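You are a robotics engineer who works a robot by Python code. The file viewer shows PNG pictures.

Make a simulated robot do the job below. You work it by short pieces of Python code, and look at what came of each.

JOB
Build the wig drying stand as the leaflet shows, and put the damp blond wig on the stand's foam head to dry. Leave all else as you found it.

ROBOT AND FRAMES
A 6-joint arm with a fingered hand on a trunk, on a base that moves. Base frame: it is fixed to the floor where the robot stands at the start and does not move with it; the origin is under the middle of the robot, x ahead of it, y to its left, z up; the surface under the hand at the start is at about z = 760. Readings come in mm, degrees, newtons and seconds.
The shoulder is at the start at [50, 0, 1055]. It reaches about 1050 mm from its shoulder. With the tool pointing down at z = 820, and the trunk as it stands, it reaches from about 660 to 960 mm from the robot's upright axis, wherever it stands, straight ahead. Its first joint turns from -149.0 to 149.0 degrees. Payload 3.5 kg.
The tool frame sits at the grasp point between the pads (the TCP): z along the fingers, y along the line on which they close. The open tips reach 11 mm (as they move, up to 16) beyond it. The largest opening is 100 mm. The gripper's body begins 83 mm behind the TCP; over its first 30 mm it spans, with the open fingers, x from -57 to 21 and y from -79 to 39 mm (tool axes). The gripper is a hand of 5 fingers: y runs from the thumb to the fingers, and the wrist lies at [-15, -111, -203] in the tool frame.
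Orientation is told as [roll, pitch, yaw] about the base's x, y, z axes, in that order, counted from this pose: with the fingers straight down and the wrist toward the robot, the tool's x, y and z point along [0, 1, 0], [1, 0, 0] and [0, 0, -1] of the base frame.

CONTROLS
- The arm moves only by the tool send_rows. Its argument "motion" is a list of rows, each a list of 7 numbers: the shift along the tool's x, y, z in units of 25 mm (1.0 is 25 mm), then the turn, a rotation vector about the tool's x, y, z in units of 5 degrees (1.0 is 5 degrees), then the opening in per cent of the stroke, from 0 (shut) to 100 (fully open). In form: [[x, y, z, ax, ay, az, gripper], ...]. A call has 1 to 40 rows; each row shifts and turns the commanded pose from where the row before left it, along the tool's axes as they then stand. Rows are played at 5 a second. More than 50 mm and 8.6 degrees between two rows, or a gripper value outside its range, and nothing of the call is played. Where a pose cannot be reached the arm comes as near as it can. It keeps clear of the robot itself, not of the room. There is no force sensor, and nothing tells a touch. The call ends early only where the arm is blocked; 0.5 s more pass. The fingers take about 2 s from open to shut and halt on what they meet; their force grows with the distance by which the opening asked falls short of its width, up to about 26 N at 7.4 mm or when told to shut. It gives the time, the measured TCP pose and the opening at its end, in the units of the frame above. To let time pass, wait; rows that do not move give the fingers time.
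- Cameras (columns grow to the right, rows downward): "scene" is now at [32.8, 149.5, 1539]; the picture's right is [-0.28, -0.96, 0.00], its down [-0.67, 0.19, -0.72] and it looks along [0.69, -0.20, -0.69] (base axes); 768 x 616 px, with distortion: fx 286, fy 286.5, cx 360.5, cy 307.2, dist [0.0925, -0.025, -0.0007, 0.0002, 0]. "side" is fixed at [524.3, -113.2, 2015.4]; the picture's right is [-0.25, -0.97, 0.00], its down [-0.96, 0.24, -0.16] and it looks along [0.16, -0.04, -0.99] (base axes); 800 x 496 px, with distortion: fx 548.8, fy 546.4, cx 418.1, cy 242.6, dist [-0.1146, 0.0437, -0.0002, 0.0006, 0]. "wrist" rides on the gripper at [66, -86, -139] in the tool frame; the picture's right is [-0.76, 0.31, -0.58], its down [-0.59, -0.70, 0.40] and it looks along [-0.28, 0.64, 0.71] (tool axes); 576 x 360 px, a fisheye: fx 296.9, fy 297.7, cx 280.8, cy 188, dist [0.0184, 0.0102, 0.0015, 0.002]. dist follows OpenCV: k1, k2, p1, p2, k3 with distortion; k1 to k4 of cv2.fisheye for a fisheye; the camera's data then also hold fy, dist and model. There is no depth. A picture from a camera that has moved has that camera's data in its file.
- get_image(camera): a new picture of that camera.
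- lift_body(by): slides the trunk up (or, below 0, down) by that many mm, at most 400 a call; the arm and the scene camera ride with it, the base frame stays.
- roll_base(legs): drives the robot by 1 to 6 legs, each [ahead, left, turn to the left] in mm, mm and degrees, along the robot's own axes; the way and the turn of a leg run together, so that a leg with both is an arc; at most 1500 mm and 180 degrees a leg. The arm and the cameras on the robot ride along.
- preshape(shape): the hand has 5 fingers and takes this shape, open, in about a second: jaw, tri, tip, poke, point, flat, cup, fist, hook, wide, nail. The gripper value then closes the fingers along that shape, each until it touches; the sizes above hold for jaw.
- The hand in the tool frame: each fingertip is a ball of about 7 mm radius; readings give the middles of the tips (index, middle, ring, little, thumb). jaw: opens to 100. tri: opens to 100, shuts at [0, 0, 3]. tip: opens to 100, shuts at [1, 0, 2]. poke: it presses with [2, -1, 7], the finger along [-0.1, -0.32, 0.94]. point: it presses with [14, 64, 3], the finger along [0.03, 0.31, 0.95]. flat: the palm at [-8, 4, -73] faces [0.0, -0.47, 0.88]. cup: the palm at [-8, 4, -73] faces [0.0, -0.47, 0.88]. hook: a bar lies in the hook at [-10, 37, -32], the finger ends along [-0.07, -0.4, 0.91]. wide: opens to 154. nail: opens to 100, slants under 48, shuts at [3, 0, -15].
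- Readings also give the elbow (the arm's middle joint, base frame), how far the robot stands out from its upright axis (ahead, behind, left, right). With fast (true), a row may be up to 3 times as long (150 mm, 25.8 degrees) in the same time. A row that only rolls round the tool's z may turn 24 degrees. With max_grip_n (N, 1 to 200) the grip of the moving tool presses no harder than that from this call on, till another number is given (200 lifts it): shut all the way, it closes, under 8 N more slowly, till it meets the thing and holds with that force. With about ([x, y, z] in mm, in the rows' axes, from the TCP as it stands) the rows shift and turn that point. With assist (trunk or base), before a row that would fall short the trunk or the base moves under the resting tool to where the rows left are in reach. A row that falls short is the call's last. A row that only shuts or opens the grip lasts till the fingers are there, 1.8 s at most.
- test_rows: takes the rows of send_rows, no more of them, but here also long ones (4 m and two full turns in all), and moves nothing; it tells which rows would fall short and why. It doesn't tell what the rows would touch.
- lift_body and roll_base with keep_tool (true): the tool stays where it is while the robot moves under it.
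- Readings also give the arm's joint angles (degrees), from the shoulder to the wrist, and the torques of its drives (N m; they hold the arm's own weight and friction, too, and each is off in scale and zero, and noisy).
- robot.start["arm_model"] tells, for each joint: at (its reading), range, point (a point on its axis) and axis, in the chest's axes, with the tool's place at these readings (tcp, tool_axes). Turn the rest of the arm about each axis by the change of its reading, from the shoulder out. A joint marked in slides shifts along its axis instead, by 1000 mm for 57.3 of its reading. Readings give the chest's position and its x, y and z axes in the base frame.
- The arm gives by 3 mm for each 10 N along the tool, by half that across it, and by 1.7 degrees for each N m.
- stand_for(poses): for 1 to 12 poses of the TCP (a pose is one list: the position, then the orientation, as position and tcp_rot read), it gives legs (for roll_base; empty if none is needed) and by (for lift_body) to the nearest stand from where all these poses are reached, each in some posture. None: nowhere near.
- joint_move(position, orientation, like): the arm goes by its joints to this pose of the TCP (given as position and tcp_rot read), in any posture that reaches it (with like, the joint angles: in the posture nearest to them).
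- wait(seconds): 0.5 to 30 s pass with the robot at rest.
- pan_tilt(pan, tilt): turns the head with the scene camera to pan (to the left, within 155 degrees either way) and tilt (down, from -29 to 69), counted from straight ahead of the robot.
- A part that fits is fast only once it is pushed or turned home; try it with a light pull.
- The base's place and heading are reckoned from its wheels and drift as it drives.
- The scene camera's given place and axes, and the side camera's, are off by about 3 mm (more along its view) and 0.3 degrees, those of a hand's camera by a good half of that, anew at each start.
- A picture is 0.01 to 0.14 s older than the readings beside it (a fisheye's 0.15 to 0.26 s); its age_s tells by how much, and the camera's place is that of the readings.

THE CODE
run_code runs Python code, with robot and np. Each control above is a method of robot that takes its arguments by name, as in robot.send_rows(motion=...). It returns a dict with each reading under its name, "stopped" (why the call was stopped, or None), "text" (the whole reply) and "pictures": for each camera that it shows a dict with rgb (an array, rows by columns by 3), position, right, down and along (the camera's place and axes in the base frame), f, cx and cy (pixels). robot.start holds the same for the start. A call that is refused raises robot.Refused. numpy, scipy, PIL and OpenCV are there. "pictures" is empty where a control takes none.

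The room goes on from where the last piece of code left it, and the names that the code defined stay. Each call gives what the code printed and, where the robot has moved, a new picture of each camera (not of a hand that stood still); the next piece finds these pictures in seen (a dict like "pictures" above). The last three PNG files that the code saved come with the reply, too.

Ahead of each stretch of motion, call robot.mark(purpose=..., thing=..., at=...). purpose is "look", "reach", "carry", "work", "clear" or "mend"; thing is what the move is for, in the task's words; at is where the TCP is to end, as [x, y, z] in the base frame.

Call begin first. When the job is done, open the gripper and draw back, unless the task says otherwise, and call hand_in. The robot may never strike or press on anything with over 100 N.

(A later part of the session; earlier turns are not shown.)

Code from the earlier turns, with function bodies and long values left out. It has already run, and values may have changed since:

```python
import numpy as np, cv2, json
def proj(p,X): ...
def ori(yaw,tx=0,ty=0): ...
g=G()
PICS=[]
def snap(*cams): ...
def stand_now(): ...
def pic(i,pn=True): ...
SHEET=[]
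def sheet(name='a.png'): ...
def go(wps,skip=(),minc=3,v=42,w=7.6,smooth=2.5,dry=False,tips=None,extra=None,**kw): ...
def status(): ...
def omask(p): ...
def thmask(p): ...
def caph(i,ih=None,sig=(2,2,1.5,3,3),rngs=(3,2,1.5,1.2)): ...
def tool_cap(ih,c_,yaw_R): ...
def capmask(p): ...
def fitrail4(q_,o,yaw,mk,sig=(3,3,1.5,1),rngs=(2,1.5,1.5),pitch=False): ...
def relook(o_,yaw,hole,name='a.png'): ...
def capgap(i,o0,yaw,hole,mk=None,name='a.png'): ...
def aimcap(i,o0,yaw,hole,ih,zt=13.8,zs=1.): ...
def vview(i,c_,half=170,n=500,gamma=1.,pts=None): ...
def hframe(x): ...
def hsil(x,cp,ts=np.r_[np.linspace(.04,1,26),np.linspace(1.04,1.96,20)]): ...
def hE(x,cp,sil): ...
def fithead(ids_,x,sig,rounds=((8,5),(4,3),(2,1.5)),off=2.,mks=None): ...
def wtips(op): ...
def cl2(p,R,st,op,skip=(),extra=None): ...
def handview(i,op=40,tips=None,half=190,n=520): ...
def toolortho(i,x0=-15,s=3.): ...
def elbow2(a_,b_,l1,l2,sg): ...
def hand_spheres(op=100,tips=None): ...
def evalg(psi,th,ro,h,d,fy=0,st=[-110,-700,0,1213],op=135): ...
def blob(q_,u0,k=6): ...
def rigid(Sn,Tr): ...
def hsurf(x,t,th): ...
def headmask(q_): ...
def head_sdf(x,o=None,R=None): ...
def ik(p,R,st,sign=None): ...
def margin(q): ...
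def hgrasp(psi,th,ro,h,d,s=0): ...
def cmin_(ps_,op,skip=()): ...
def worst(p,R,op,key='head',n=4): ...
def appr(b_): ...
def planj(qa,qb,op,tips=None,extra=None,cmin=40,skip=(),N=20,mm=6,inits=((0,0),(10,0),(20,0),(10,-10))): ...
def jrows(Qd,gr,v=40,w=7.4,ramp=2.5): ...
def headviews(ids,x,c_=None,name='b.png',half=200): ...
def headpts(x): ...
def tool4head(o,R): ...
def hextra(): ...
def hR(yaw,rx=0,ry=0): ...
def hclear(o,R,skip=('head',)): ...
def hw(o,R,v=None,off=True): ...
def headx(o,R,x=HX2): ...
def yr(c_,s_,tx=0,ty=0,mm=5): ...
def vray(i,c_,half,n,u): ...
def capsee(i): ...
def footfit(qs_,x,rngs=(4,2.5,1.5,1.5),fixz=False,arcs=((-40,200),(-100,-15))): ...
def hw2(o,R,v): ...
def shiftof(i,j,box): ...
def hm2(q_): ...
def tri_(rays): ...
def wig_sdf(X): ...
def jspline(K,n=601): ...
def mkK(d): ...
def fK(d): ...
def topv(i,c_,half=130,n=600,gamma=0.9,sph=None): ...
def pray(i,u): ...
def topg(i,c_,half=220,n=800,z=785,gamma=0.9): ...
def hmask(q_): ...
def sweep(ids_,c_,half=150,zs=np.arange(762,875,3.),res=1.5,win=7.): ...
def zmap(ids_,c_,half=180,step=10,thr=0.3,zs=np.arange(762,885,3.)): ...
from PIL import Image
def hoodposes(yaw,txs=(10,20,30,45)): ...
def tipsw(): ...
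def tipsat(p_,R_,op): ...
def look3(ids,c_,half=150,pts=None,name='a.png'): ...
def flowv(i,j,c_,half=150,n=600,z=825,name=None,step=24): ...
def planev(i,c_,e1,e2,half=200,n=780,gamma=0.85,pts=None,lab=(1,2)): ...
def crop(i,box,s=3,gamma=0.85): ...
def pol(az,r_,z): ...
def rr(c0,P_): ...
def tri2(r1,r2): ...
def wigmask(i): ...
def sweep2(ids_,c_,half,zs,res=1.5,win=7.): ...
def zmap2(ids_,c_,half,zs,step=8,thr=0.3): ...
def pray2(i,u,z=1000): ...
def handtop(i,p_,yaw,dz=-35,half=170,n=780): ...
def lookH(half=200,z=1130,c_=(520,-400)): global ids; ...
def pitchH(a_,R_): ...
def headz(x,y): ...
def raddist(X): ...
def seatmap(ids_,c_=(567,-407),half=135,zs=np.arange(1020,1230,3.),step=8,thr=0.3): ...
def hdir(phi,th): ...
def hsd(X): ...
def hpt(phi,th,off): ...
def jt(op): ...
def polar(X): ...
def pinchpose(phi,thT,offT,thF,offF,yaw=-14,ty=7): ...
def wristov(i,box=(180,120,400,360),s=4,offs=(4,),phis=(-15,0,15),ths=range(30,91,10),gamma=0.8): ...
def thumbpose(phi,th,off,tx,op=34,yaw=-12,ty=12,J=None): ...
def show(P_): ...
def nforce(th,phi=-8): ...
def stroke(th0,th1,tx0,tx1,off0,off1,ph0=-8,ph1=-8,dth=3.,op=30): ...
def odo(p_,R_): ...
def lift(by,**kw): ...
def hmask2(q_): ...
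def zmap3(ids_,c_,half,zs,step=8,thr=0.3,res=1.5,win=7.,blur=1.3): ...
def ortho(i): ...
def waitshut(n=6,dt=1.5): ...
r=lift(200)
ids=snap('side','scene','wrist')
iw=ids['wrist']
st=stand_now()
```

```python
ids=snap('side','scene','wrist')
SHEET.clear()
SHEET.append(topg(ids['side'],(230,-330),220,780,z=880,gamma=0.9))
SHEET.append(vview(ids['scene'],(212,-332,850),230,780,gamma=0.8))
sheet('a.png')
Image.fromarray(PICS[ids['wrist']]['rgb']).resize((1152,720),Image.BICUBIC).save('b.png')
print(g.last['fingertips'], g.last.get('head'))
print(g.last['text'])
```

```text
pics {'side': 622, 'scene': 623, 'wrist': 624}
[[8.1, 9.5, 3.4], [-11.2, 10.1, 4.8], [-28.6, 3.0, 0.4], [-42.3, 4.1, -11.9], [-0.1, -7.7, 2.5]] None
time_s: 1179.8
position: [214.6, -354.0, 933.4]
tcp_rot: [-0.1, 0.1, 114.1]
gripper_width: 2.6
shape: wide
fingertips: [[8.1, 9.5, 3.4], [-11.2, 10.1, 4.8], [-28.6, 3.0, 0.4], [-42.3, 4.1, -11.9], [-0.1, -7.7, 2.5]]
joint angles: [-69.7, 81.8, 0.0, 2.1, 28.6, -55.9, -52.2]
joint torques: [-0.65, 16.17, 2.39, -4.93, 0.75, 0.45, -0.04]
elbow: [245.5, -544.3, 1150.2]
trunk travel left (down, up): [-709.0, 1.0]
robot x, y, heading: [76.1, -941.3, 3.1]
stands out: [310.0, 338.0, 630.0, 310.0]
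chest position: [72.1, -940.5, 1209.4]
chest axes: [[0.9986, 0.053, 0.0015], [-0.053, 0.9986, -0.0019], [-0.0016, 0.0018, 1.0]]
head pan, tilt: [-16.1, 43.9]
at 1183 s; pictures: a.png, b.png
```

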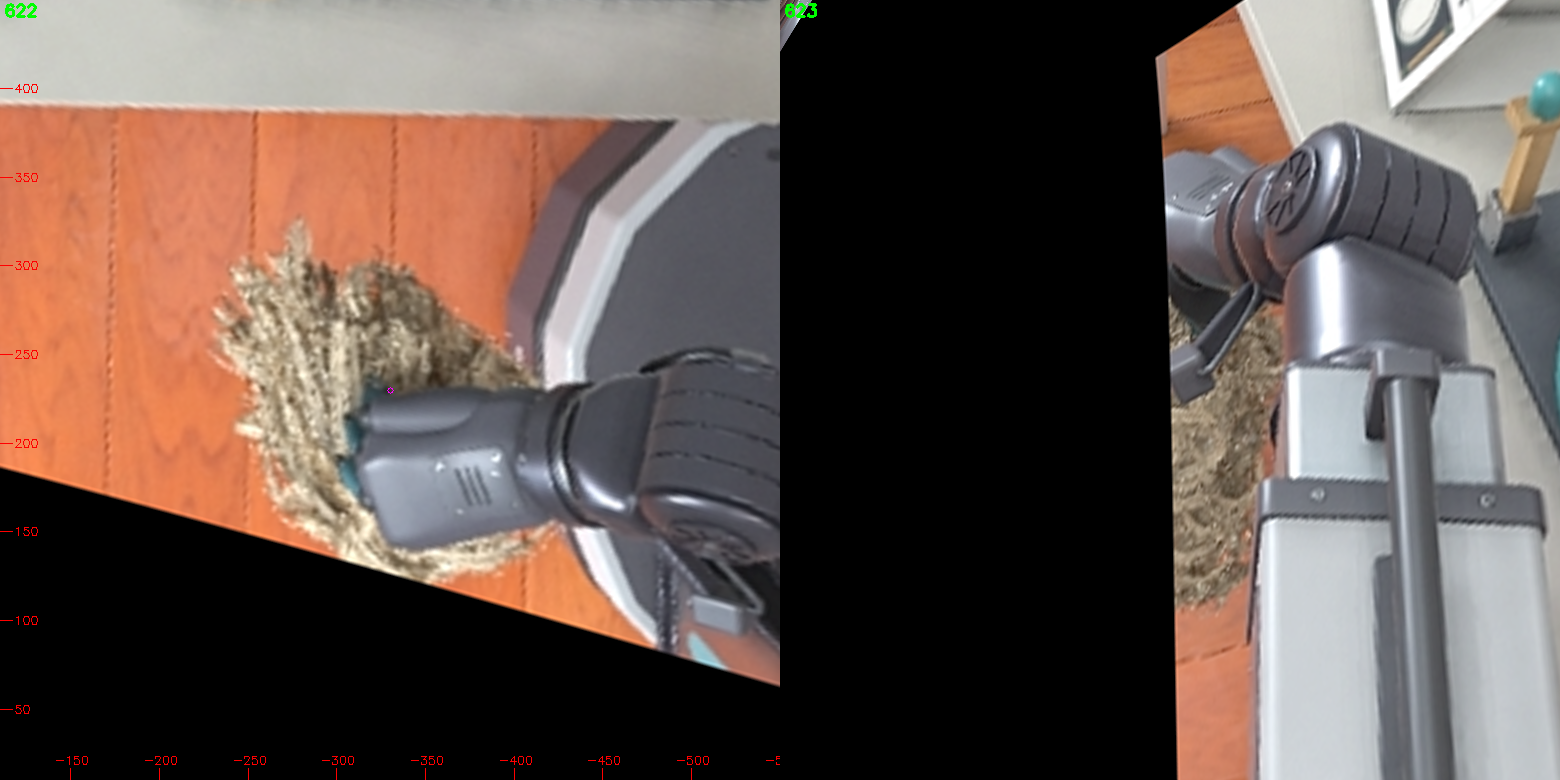

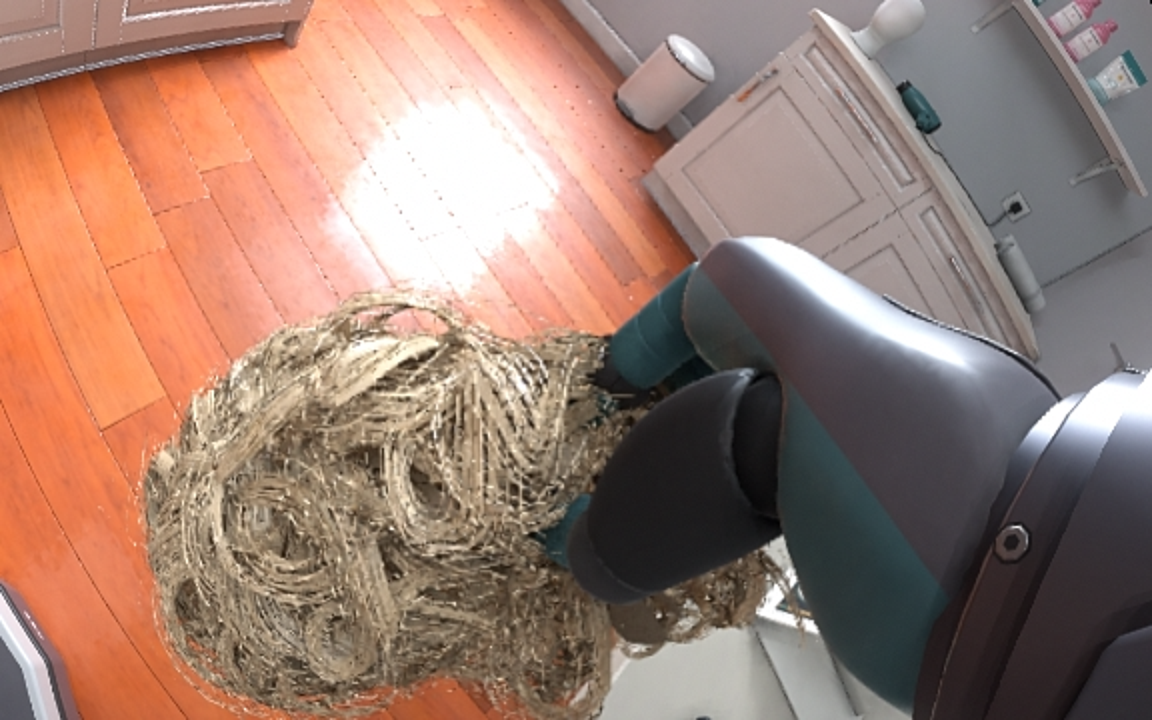

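```python
for yaw in (90,94,97,100):
  for ty in (0,10,20):
    out=[]
    for p in [(240,-350,1100),(270,-370,1200),(345,-400,1215),(480,-405,1200),(565,-407,1190),(625,-407,1155),(645,-407,1130)]:
        q=ik(np.array(p,float),ori(yaw,0,ty),st)[0]; out.append(round(margin(q)))
    print(yaw,ty,out)
tr=go([((235,-345,1100),ori(105,0,0),0,25),((270,-370,1195),ori(98,0,0),0,22),((345,-400,1215),ori(95,0,0),0,14)],skip=('wig',),dry=True)
```

```text
90 0 [2, 10, 15, 29, 24, 21, 21]
90 10 [6, 14, 20, 28, 22, 19, 18]
90 20 [10, 17, 25, 23, 20, 17, 16]
94 0 [4, 11, 16, 25, 19, 16, 15]
94 10 [8, 16, 22, 22, 16, 13, 12]
94 20 [13, 20, 24, 21, 15, 11, 10]
97 0 [5, 12, 17, 20, 14, 11, 11]
97 10 [10, 17, 24, 18, 12, 9, 8]
97 20 [15, 22, 22, 17, 11, 7, 6]
100 0 [6, 13, 19, 16, 10, 8, 7]
100 10 [12, 19, 25, 14, 8, 5, 4]
100 20 [18, 25, 20, 13, 7, 3, 2]
rows 21 margin 7.9 jump 3 qmin [-70.  82.   0.   1.  20. -83. -52.] qmax [-55. 113.   0.   3.  28. -56. -32.] {}
at 1183 s; pictures: none, as the robot has not moved
```

```python
robot.mark(purpose='carry',thing='damp blond wig',at=[630,-407,1150])
r=go([((235,-345,1100),ori(105,0,4),0,25),((270,-370,1195),ori(98,0,4),0,20),((340,-400,1215),ori(95,0,4),0,12)],skip=('wig',))
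status()
lookH(half=230,z=1130,c_=(440,-400))
```

```text
rows 23 margin 9.7 jump 3 qmin [-70.  82.   0.   2.  23. -85. -52.] qmax [-54. 113.   0.   3.  28. -56. -31.] {}
t 1187.8 at [ 342.5 -398.9 1213.2] err [ 2.5  1.1 -1.8] rerr [-0.1  -0.01  0.3 ] w 2.6 F [ 0.1  1.3 -3.5] t6 0.02
t 1187.8 at [ 342.5 -398.9 1213.2] err [ 2.5  1.1 -1.8] rerr [-0.1  -0.01  0.3 ] w 2.6 F [ 0.1  1.3 -3.5] t6 0.02
pics {'side': 625, 'scene': 626, 'wrist': 627}
[[333.0, -390.0, 1210.0], [352.0, -387.0, 1207.0], [371.0, -393.0, 1211.0], [385.0, -391.0, 1222.0], [344.0, -407.0, 1210.0]]
at 1190 s; pictures: scene, wrist, side, a.png, b.png
```

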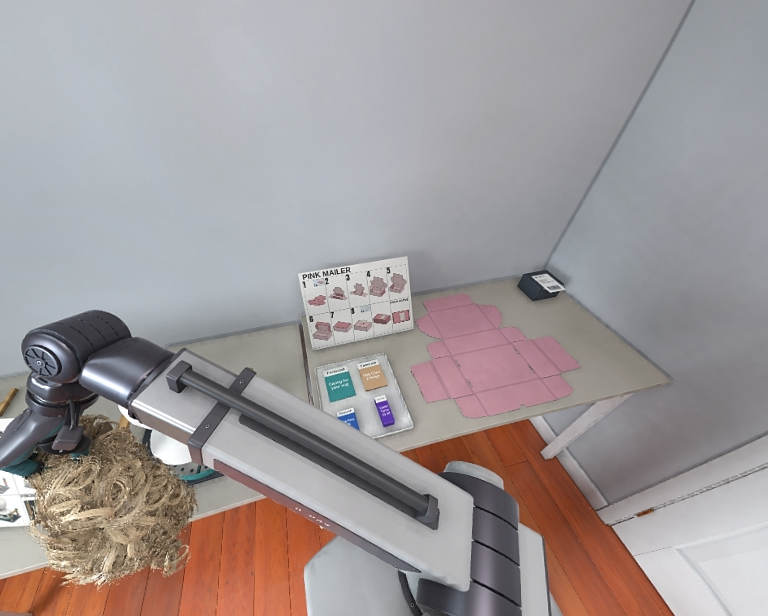

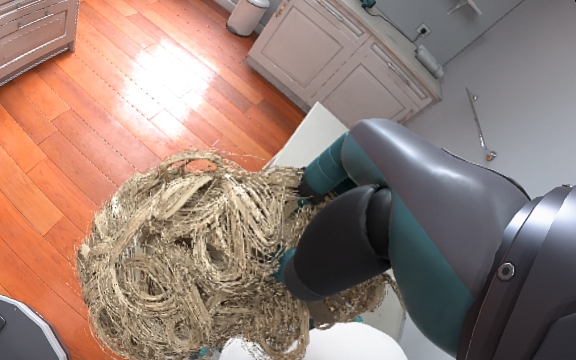

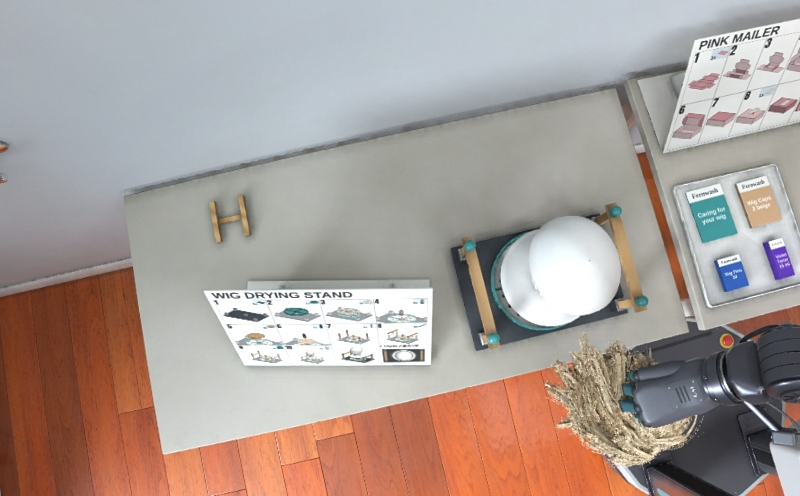

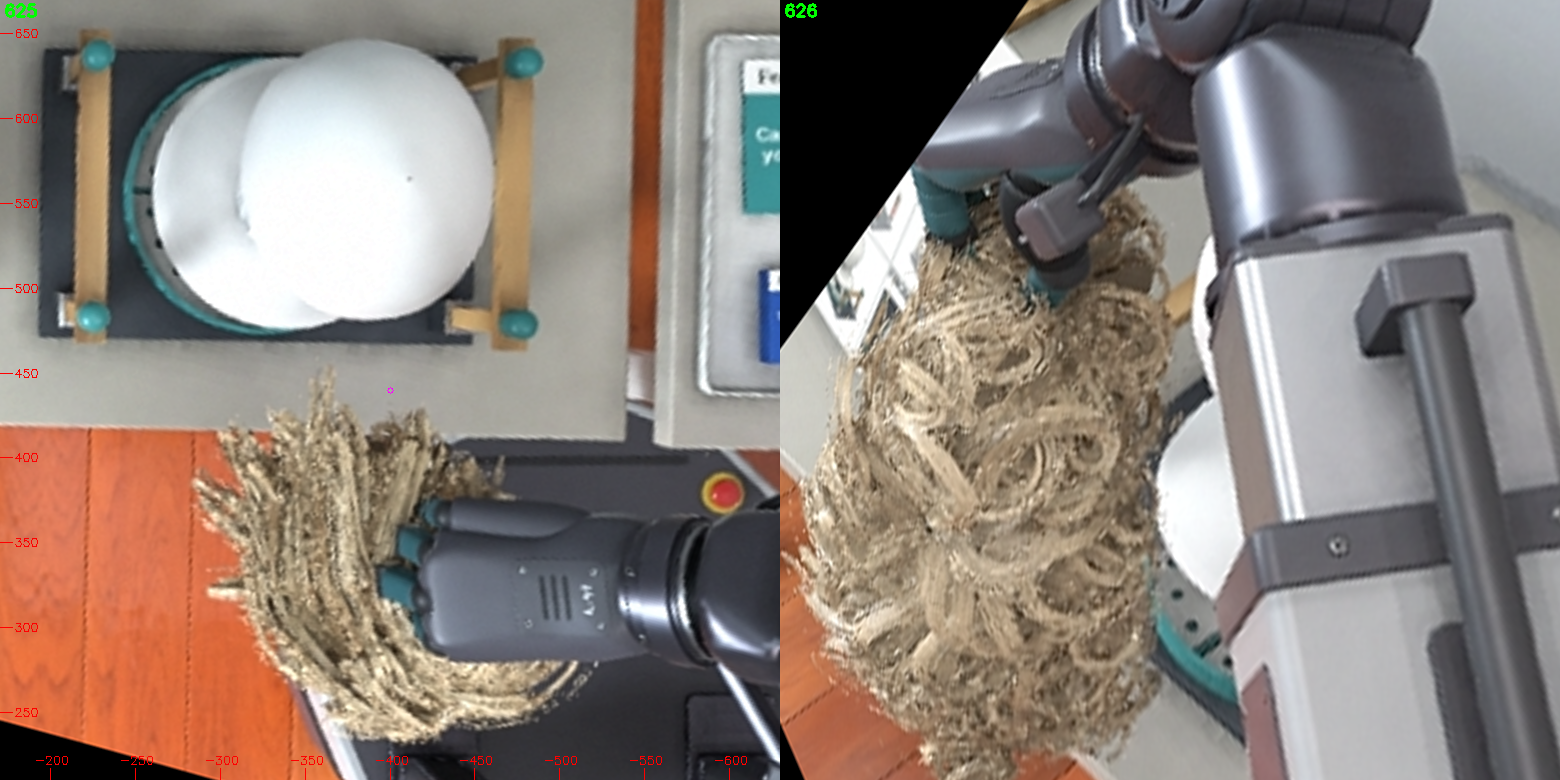

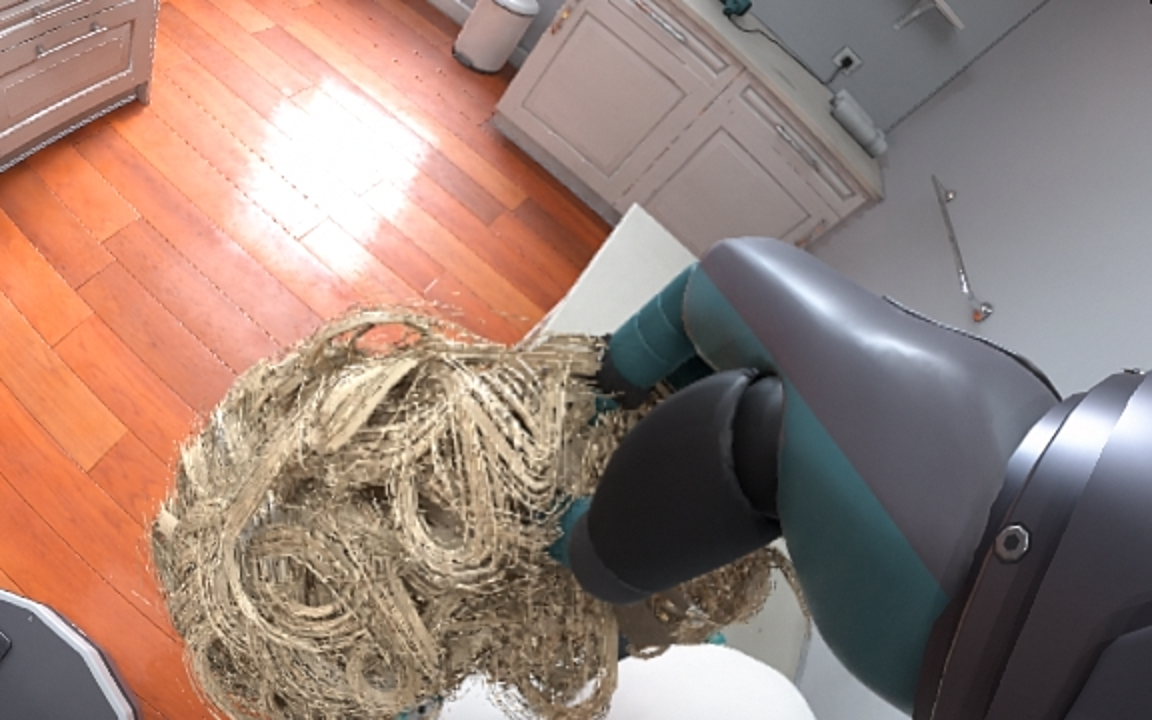

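```python
SHEET.clear()
SHEET.append(topg(625,(350,-400),140,780,z=1150,gamma=0.8))
SHEET.append(vview(626,(350,-420,1140),130,780,gamma=0.8))
sheet('a.png')
Image.fromarray(crop(627,(200,200,440,360),s=6,gamma=0.75)).save('b.png')
print(pic(626)['position'], pic(627)['position'])
```

```text
[  76.38 -762.55 1694.12] [ 296.91 -492.29 1358.21]
at 1190 s; pictures: a.png, b.png
```

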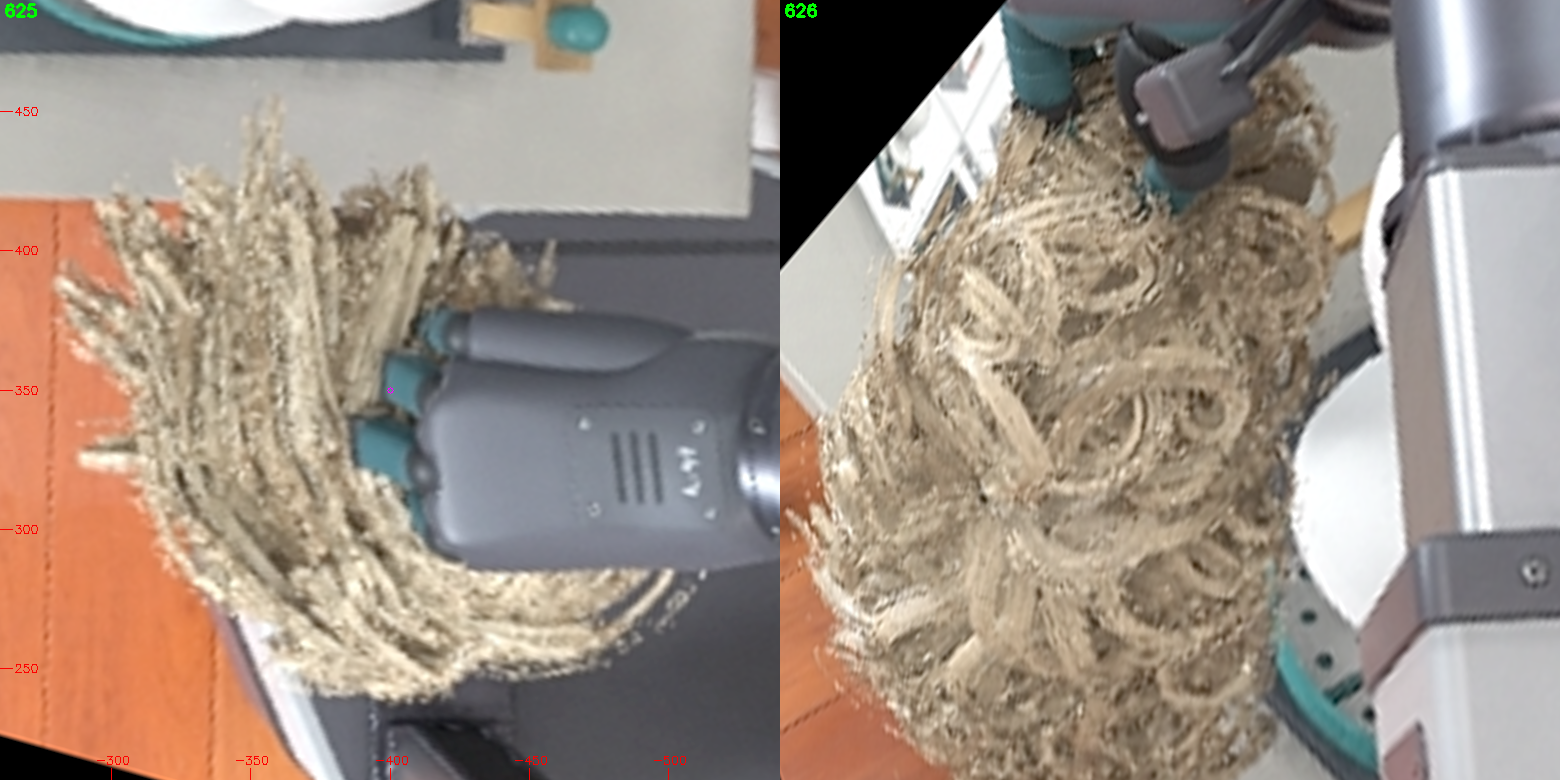

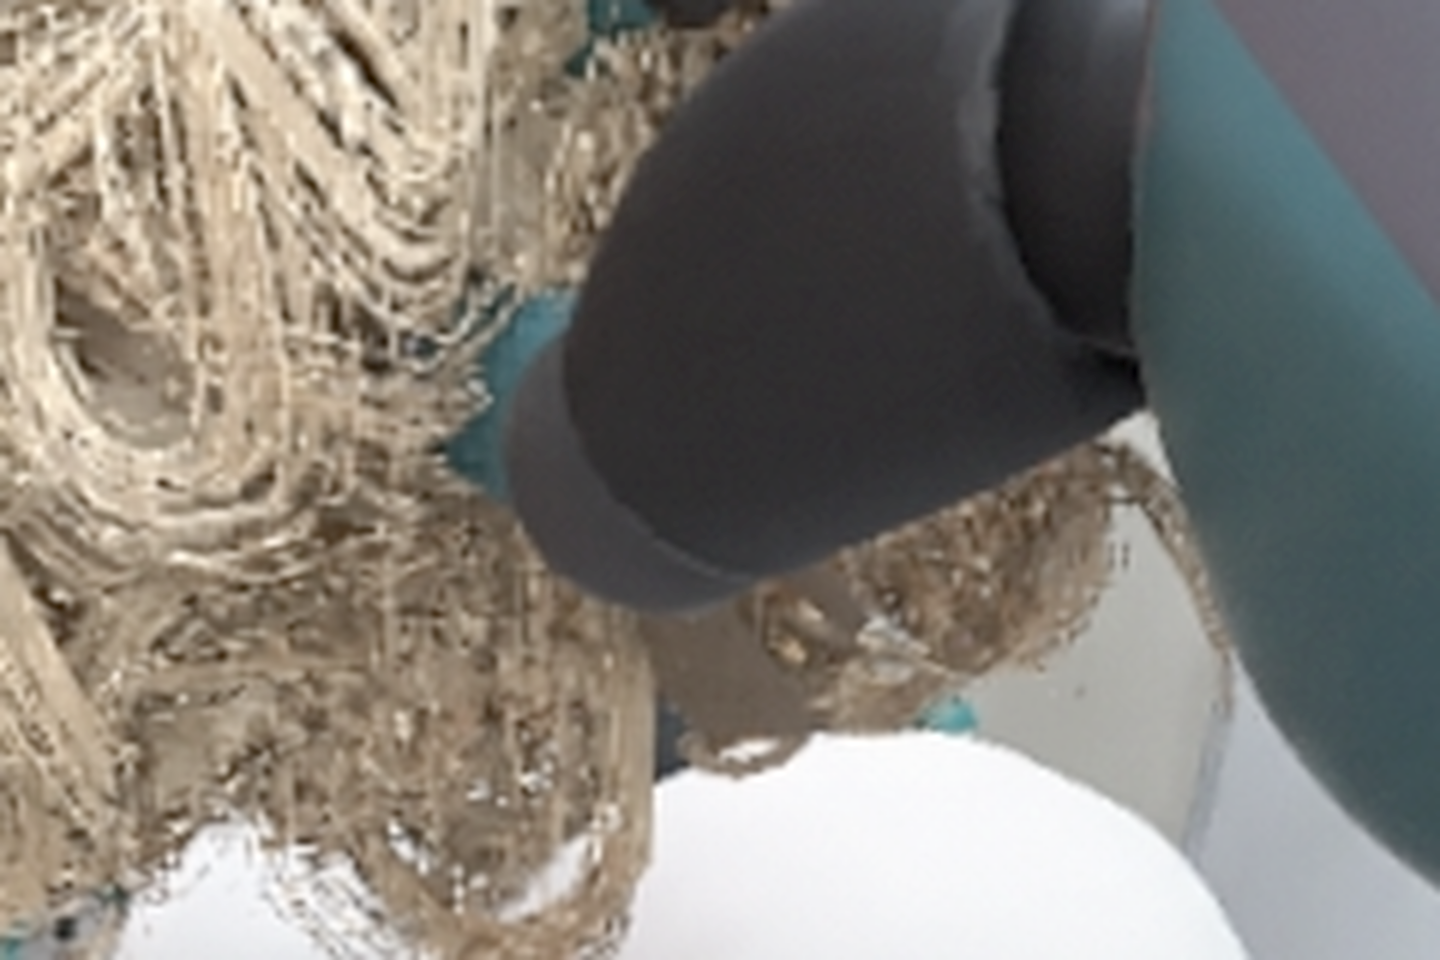

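```python
for i in range(455,628):
    p=PICS[i]
    if p['cam']=='side': print(i,p['tcp'].round(0).tolist(),p['rpy'].round(0).tolist(),end=' | ')
```

```text
456 [572.0, -424.0, 945.0] [70.0, -0.0, -38.0] | 459 [568.0, -428.0, 927.0] [71.0, -2.0, -38.0] | 462 [571.0, -427.0, 945.0] [70.0, -1.0, -38.0] | 465 [571.0, -425.0, 930.0] [71.0, -1.0, -38.0] | 468 [860.0, -550.0, 934.0] [0.0, -8.0, 32.0] | 471 [854.0, -553.0, 813.0] [0.0, -8.0, 32.0] | 473 [859.0, -552.0, 797.0] [0.0, -8.0, 32.0] | 475 [846.0, -545.0, 1040.0] [0.0, -2.0, 36.0] | 478 [848.0, -546.0, 787.0] [0.0, -4.0, 29.0] | 480 [849.0, -546.0, 783.0] [0.0, -4.0, 29.0] | 482 [841.0, -539.0, 1018.0] [0.0, -1.0, 32.0] | 485 [841.0, -539.0, 1018.0] [0.0, -1.0, 32.0] | 488 [844.0, -543.0, 838.0] [0.0, -4.0, 30.0] | 491 [851.0, -548.0, 803.0] [0.0, -4.0, 29.0] | 494 [850.0, -547.0, 795.0] [0.0, -4.0, 29.0] | 496 [850.0, -547.0, 795.0] [0.0, -4.0, 30.0] | 498 [839.0, -539.0, 1030.0] [0.0, -1.0, 32.0] | 501 [813.0, -525.0, 921.0] [0.0, -0.0, 29.0] | 504 [875.0, -578.0, 845.0] [0.0, -9.0, 32.0] | 507 [812.0, -565.0, 811.0] [8.0, 4.0, 28.0] | 509 [814.0, -563.0, 789.0] [8.0, 4.0, 28.0] | 511 [818.0, -563.0, 1090.0] [0.0, 0.0, 30.0] | 514 [833.0, -596.0, 913.0] [8.0, 6.0, 12.0] | 517 [788.0, -699.0, 870.0] [-8.0, -38.0, 87.0] | 520 [802.0, -692.0, 835.0] [-0.0, 59.0, -95.0] | 523 [804.0, -657.0, 837.0] [-0.0, 62.0, -95.0] | 526 [813.0, -604.0, 826.0] [-0.0, 62.0, -95.0] | 529 [815.0, -572.0, 830.0] [-0.0, 62.0, -95.0] | 532 [815.0, -572.0, 830.0] [-0.0, 62.0, -95.0] | 535 [816.0, -570.0, 829.0] [-0.0, 62.0, -95.0] | 538 [797.0, -540.0, 811.0] [4.0, 27.0, -96.0] | 541 [797.0, -540.0, 811.0] [4.0, 27.0, -95.0] | 544 [806.0, -539.0, 1080.0] [4.0, 27.0, -96.0] | 547 [399.0, -386.0, 1205.0] [8.0, 15.0, -25.0] | 550 [399.0, -386.0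, 1205.0] [8.0, 15.0, -25.0] | 553 [369.0, -380.0, 1224.0] [6.0, 14.0, 38.0] | 556 [486.0, -406.0, 1176.0] [6.0, 14.0, 38.0] | 559 [571.0, -412.0, 1175.0] [3.0, 16.0, 37.0] | 562 [628.0, -419.0, 1156.0] [18.0, 30.0, 44.0] | 565 [642.0, -420.0, 1134.0] [28.0, 36.0, 49.0] | 568 [657.0, -408.0, 1128.0] [28.0, 36.0, 49.0] | 571 [657.0, -408.0, 1128.0] [28.0, 36.0, 49.0] | 574 [650.0, -424.0, 1118.0] [12.0, 56.0, -9.0] | 577 [641.0, -422.0, 1134.0] [12.0, 41.0, -9.0] | 580 [640.0, -425.0, 1133.0] [12.0, 26.0, -9.0] | 583 [660.0, -427.0, 1113.0] [12.0, 39.0, -10.0] | 586 [679.0, -427.0, 1074.0] [12.0, 53.0, -10.0] | 589 [680.0, -425.0, 1057.0] [12.0, 57.0, -9.0] | 592 [680.0, -425.0, 1057.0] [12.0, 57.0, -9.0] | 594 [229.0, -394.0, 885.0] [0.0, 22.0, 18.0] | 598 [230.0, -397.0, 286.0] [0.0, 22.0, 18.0] | 600 [256.0, -443.0, 127.0] [-0.0, 8.0, 44.0] | 602 [257.0, -443.0, 25.0] [-0.0, 8.0, 44.0] | 604 [257.0, -443.0, 25.0] [-0.0, 8.0, 44.0] | 606 [257.0, -443.0, 25.0] [-0.0, 8.0, 44.0] | 608 [238.0, -471.0, 100.0] [-0.0, 0.0, 134.0] | 610 [246.0, -480.0, 17.0] [0.0, -4.0, 134.0] | 612 [248.0, -480.0, 17.0] [0.0, -4.0, 134.0] | 614 [217.0, -354.0, 332.0] [-0.0, 0.0, 114.0] | 617 [217.0, -353.0, 732.0] [-0.0, 0.0, 114.0] | 619 [215.0, -354.0, 933.0] [-0.0, 0.0, 114.0] | 622 [215.0, -354.0, 933.0] [-0.0, 0.0, 114.0] | 625 [348.0, -416.0, 1213.0] [4.0, 0.0, 98.0] |
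at 1190 s; pictures: none, as the robot has not moved
```

```python
SHEET.clear()
for i,c_ in [(553,(370,-390)),(556,(470,-400)),(559,(540,-400)),(625,(350,-400))]:
    SHEET.append(topg(i,c_,170,520,z=1130,gamma=0.85))
A_=np.hstack(SHEET[:3]); 
B_=np.hstack([SHEET[3],topg(562,(560,-400),170,520,z=1130,gamma=0.85),topg(565,(560,-400),170,520,z=1130,gamma=0.85)])
Image.fromarray(np.vstack([A_,B_])).save('a.png')
A_=np.hstack([vview(i,c_,200,520,gamma=0.8) for i,c_ in [(554,(365,-365,1130)),(557,(480,-395,1100)),(560,(540,-400,1080))]])
B_=np.hstack([vview(i,c_,200,520,gamma=0.8) for i,c_ in [(626,(340,-400,1130)),(563,(540,-400,1080)),(566,(540,-400,1080))]])
Image.fromarray(np.vstack([A_,B_])).save('b.png')
```

```text
at 1190 s; pictures: a.png, b.png
```

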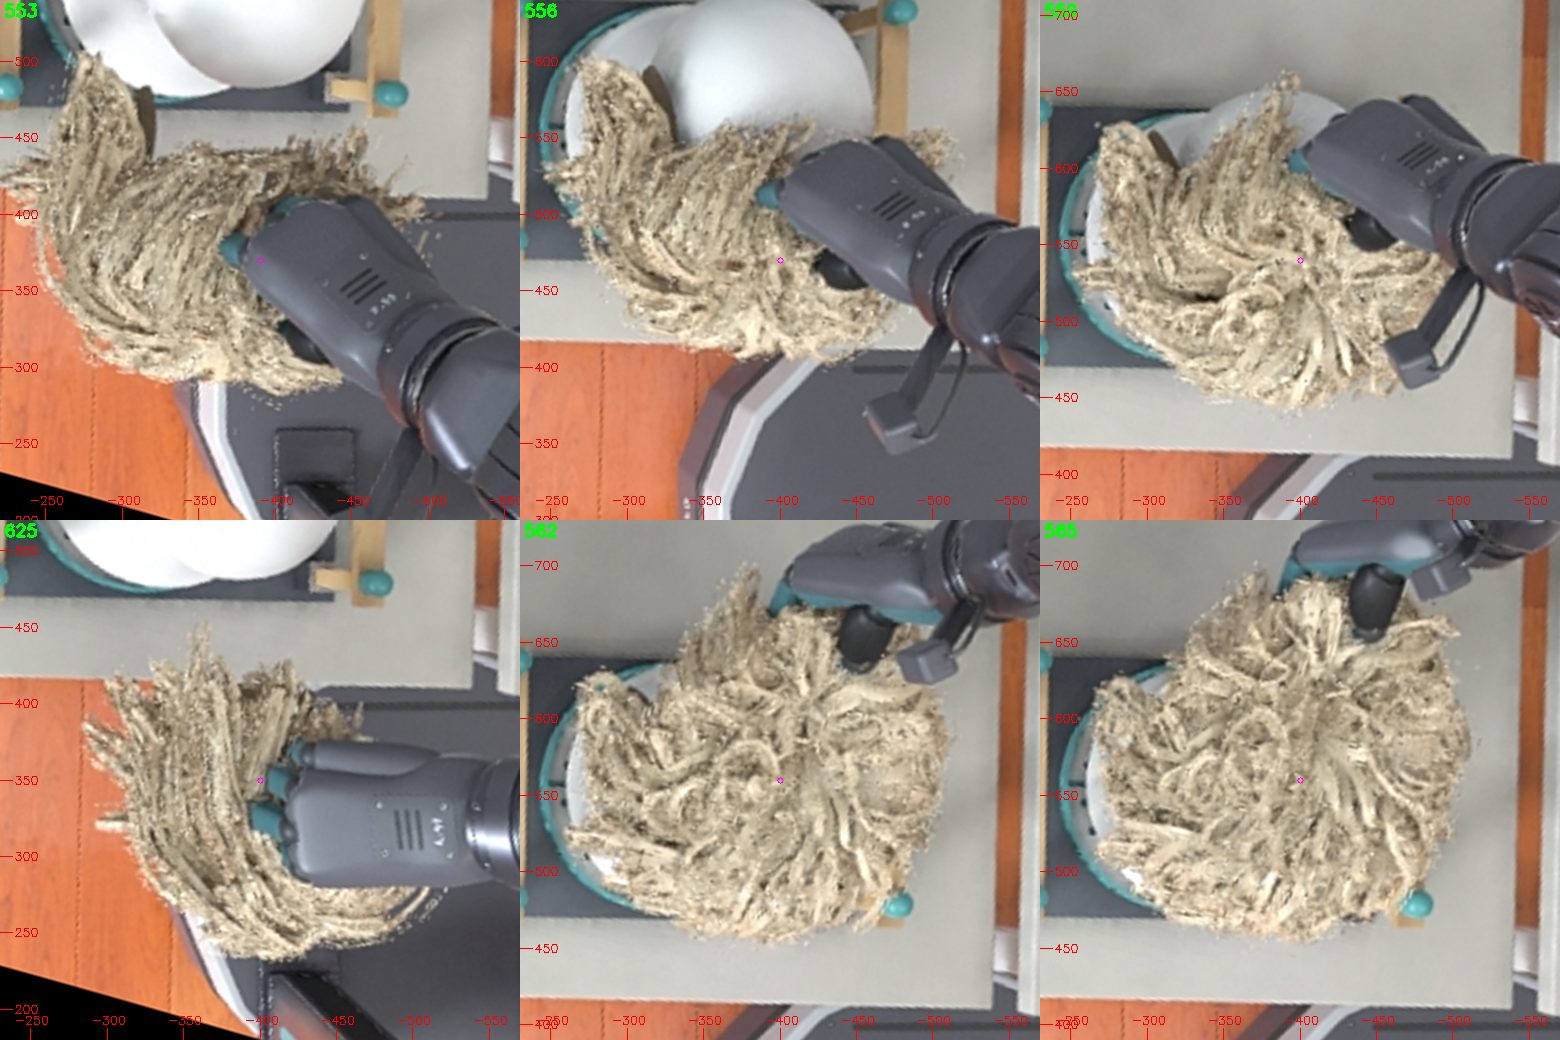

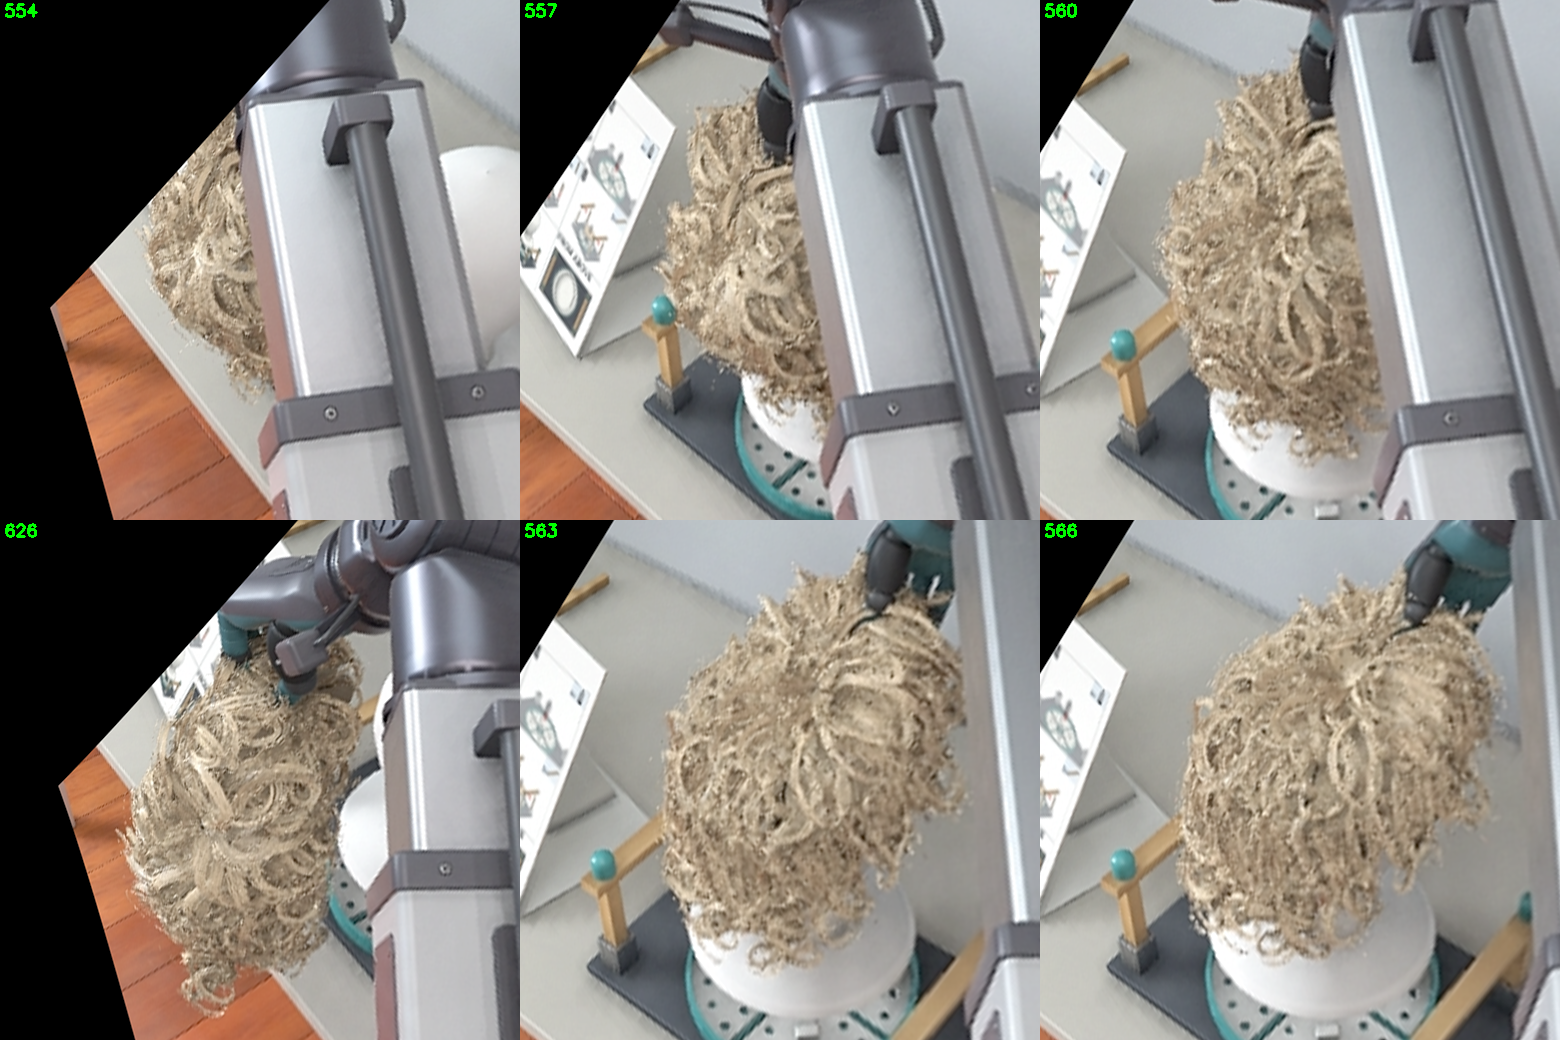

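```python
cs=np.array(pic(625)['position']); print(cs)
w1=vray(626,(350,-420,1140),130,780,(202,497))
for P_ in [(247,-425,1150),(243,-415,1150),(240,-435,1150)]:
    print(tri_([w1,rr(cs,P_)]))
print('patch',tri_([vray(626,(350,-420,1140),130,780,(505,175)),pray2(627,(323,315))]))
# right silhouette seen by scene: project to y for given x
for u in [(555,110),(553,250),(510,420),(490,560),(485,700)]:
    cp,d=vray(626,(350,-420,1140),130,780,u)
    print(u,[ (cp+d*(x-cp[0])/d[0]).round(0).tolist() for x in (340,370,400)])
```

```text
[ 522.96 -111.76 2012.08]
(array([ 259.4 , -425.48, 1163.25]), [9.7, 9.7])
(array([ 257.63, -419.76, 1158.59]), [14.1, 14.1])
(array([ 255.81, -431.63, 1173.15]), [9.8, 9.8])
patch (array([ 394.53, -421.49, 1213.86]), [0.9, 0.9])
(555, 110) [[340.0, -497.0, 1333.0], [370.0, -467.0, 1292.0], [400.0, -436.0, 1251.0]]
(553, 250) [[340.0, -501.0, 1286.0], [370.0, -471.0, 1239.0], [400.0, -441.0, 1193.0]]
(510, 420) [[340.0, -489.0, 1202.0], [370.0, -458.0, 1146.0], [400.0, -427.0, 1090.0]]
(490, 560) [[340.0, -485.0, 1123.0], [370.0, -453.0, 1058.0], [400.0, -421.0, 993.0]]
(485, 700) [[340.0, -487.0, 1036.0], [370.0, -455.0, 961.0], [400.0, -424.0, 886.0]]
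at 1190 s; pictures: none, as the robot has not moved
```

```python
r=go([((425,-408,1207),ori(95,0,4),0,9)],skip=('wig',))
lookH(half=170,z=1130,c_=(480,-400))
```

```text
rows 14 margin 18.5 jump 1 qmin [-54. 110.   0.   3.  26. -86. -42.] qmax [-46. 113.   0.   6.  29. -85. -35.] {'head': 64}
t 1194.5 at [ 426.1 -407.8 1206. ] err [ 1.1  0.2 -1. ] rerr [-0.1  -0.01  0.3 ] w 2.6 F [-0.   1.  -2.7] t6 0.02
pics {'side': 628, 'scene': 629, 'wrist': 630}
[[417.0, -399.0, 1203.0], [436.0, -397.0, 1200.0], [454.0, -402.0, 1204.0], [469.0, -400.0, 1215.0], [427.0, -416.0, 1202.0]]
at 1196 s; pictures: scene, wrist, side, a.png, b.png
```

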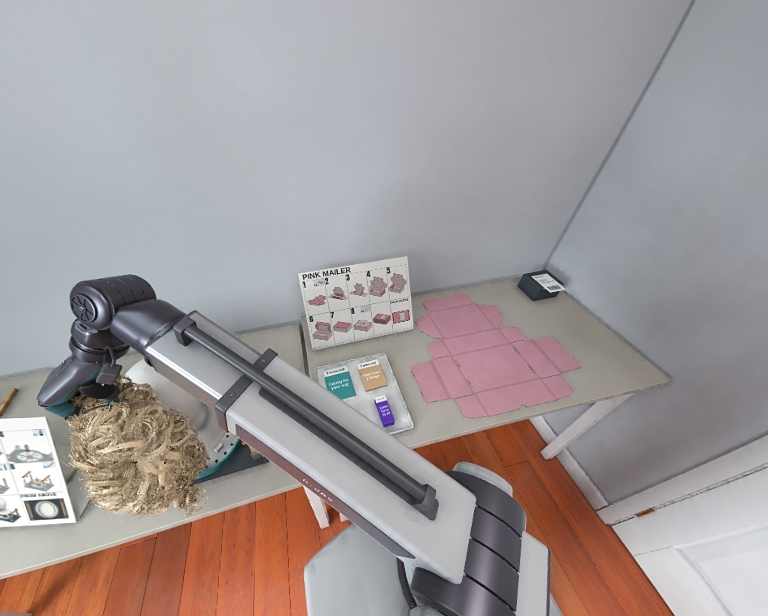

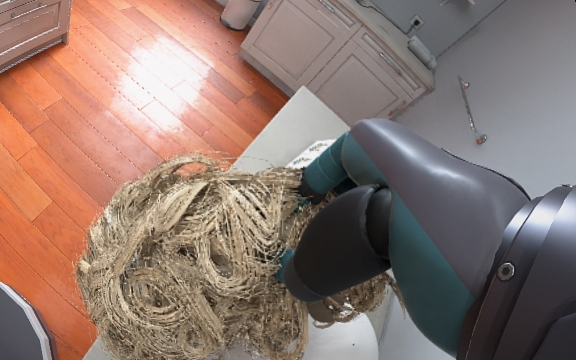

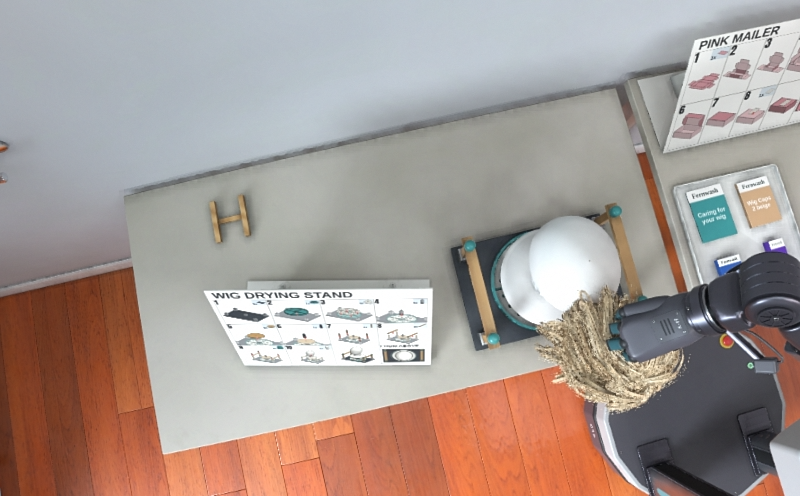

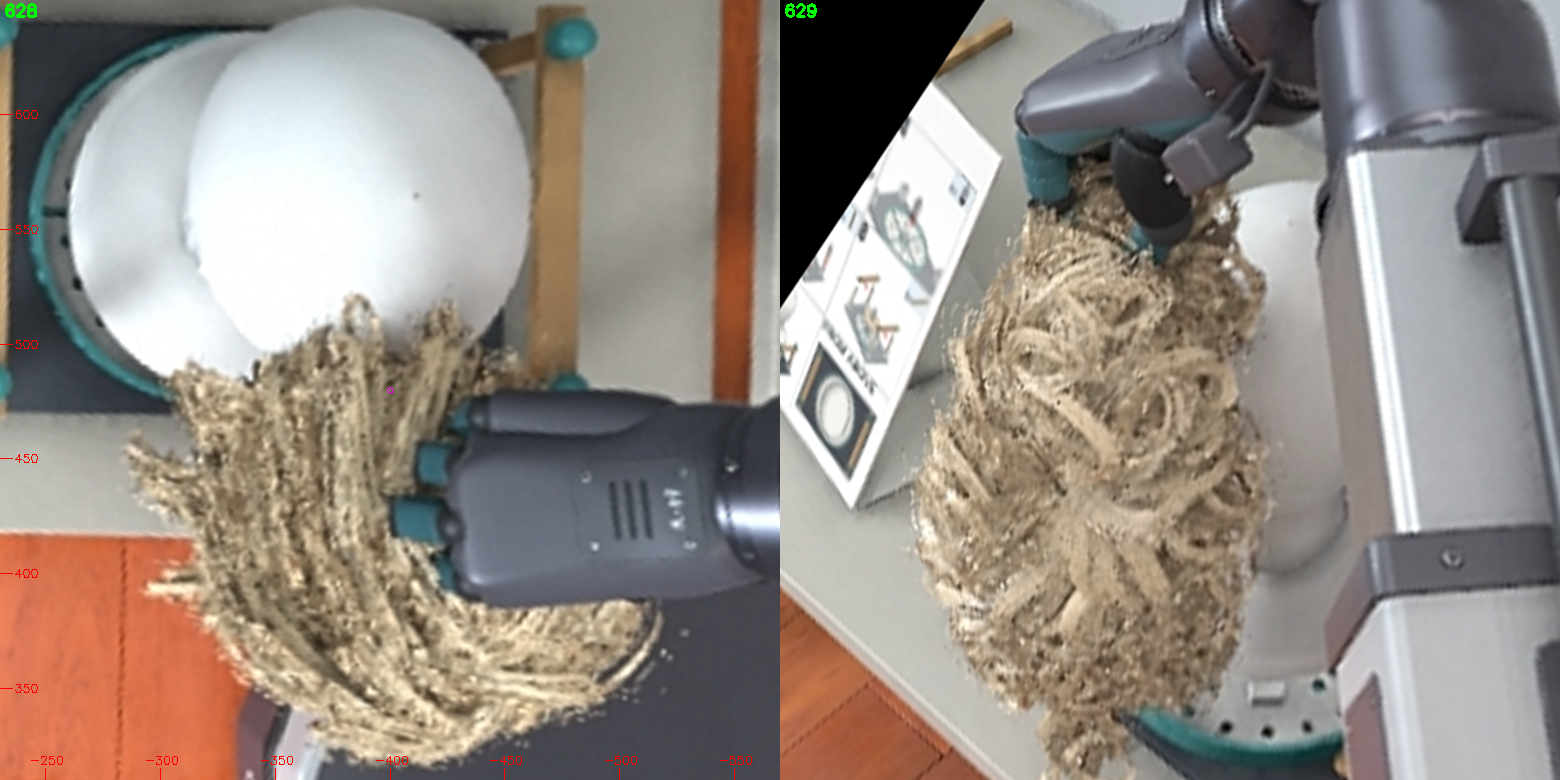

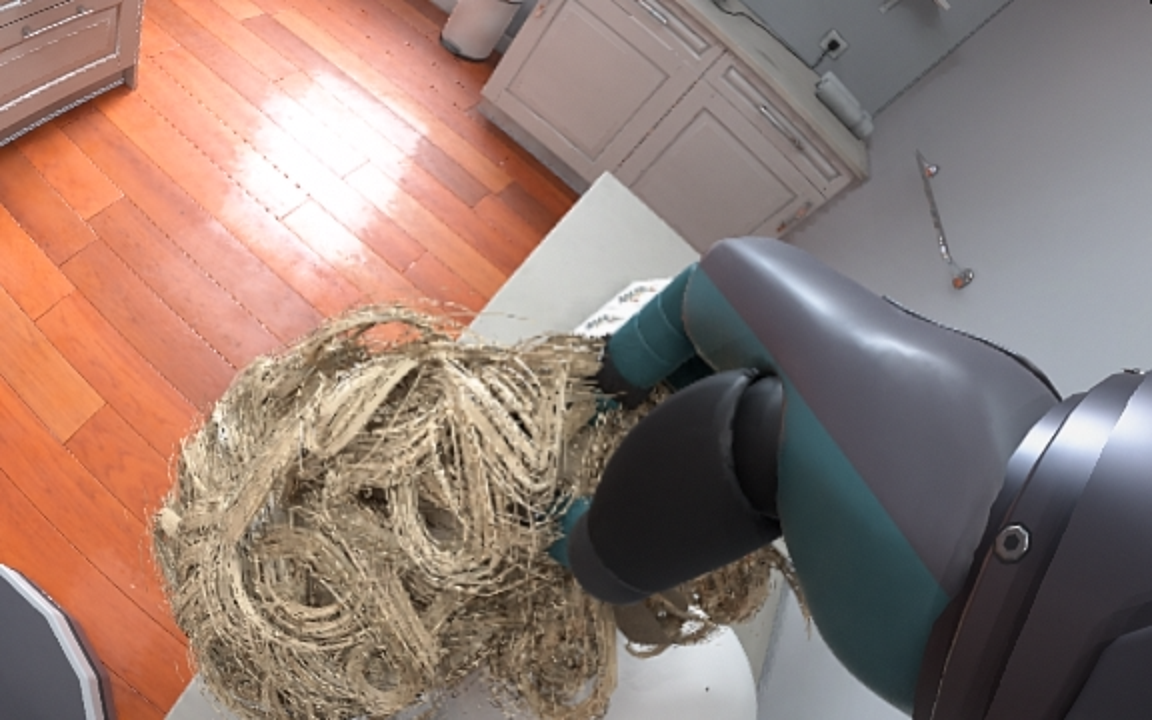

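```python
def merpts(phis=(180,-150,-120,-90),ths=np.arange(10,131,6)):
    return np.array([hpt(ph,th,0) for ph in phis for th in ths])
MP=merpts()
def wrv(i,pts=None,s=2,gamma=0.85):
    im=cv2.resize(PICS[i]['rgb'],None,fx=s,fy=s,interpolation=cv2.INTER_CUBIC); im=np.ascontiguousarray((255*(im/255.)**gamma).astype(np.uint8))
    if pts is not None:
        for u in proj(pic(i),np.array(pts)):
            cv2.circle(im,(int(u[0]*s),int(u[1]*s)),2,(255,0,255),-1)
    return im
SHEET.clear(); SHEET.append(vview(629,(470,-420,1090),150,780,gamma=0.85,pts=MP)); SHEET.append(vview(628,(470,-400,1090),150,780,gamma=0.85,pts=merpts((180,150,120,90)))); sheet('a.png')
Image.fromarray(wrv(630,MP)).save('b.png')
```

```text
at 1196 s; pictures: a.png, b.png
```

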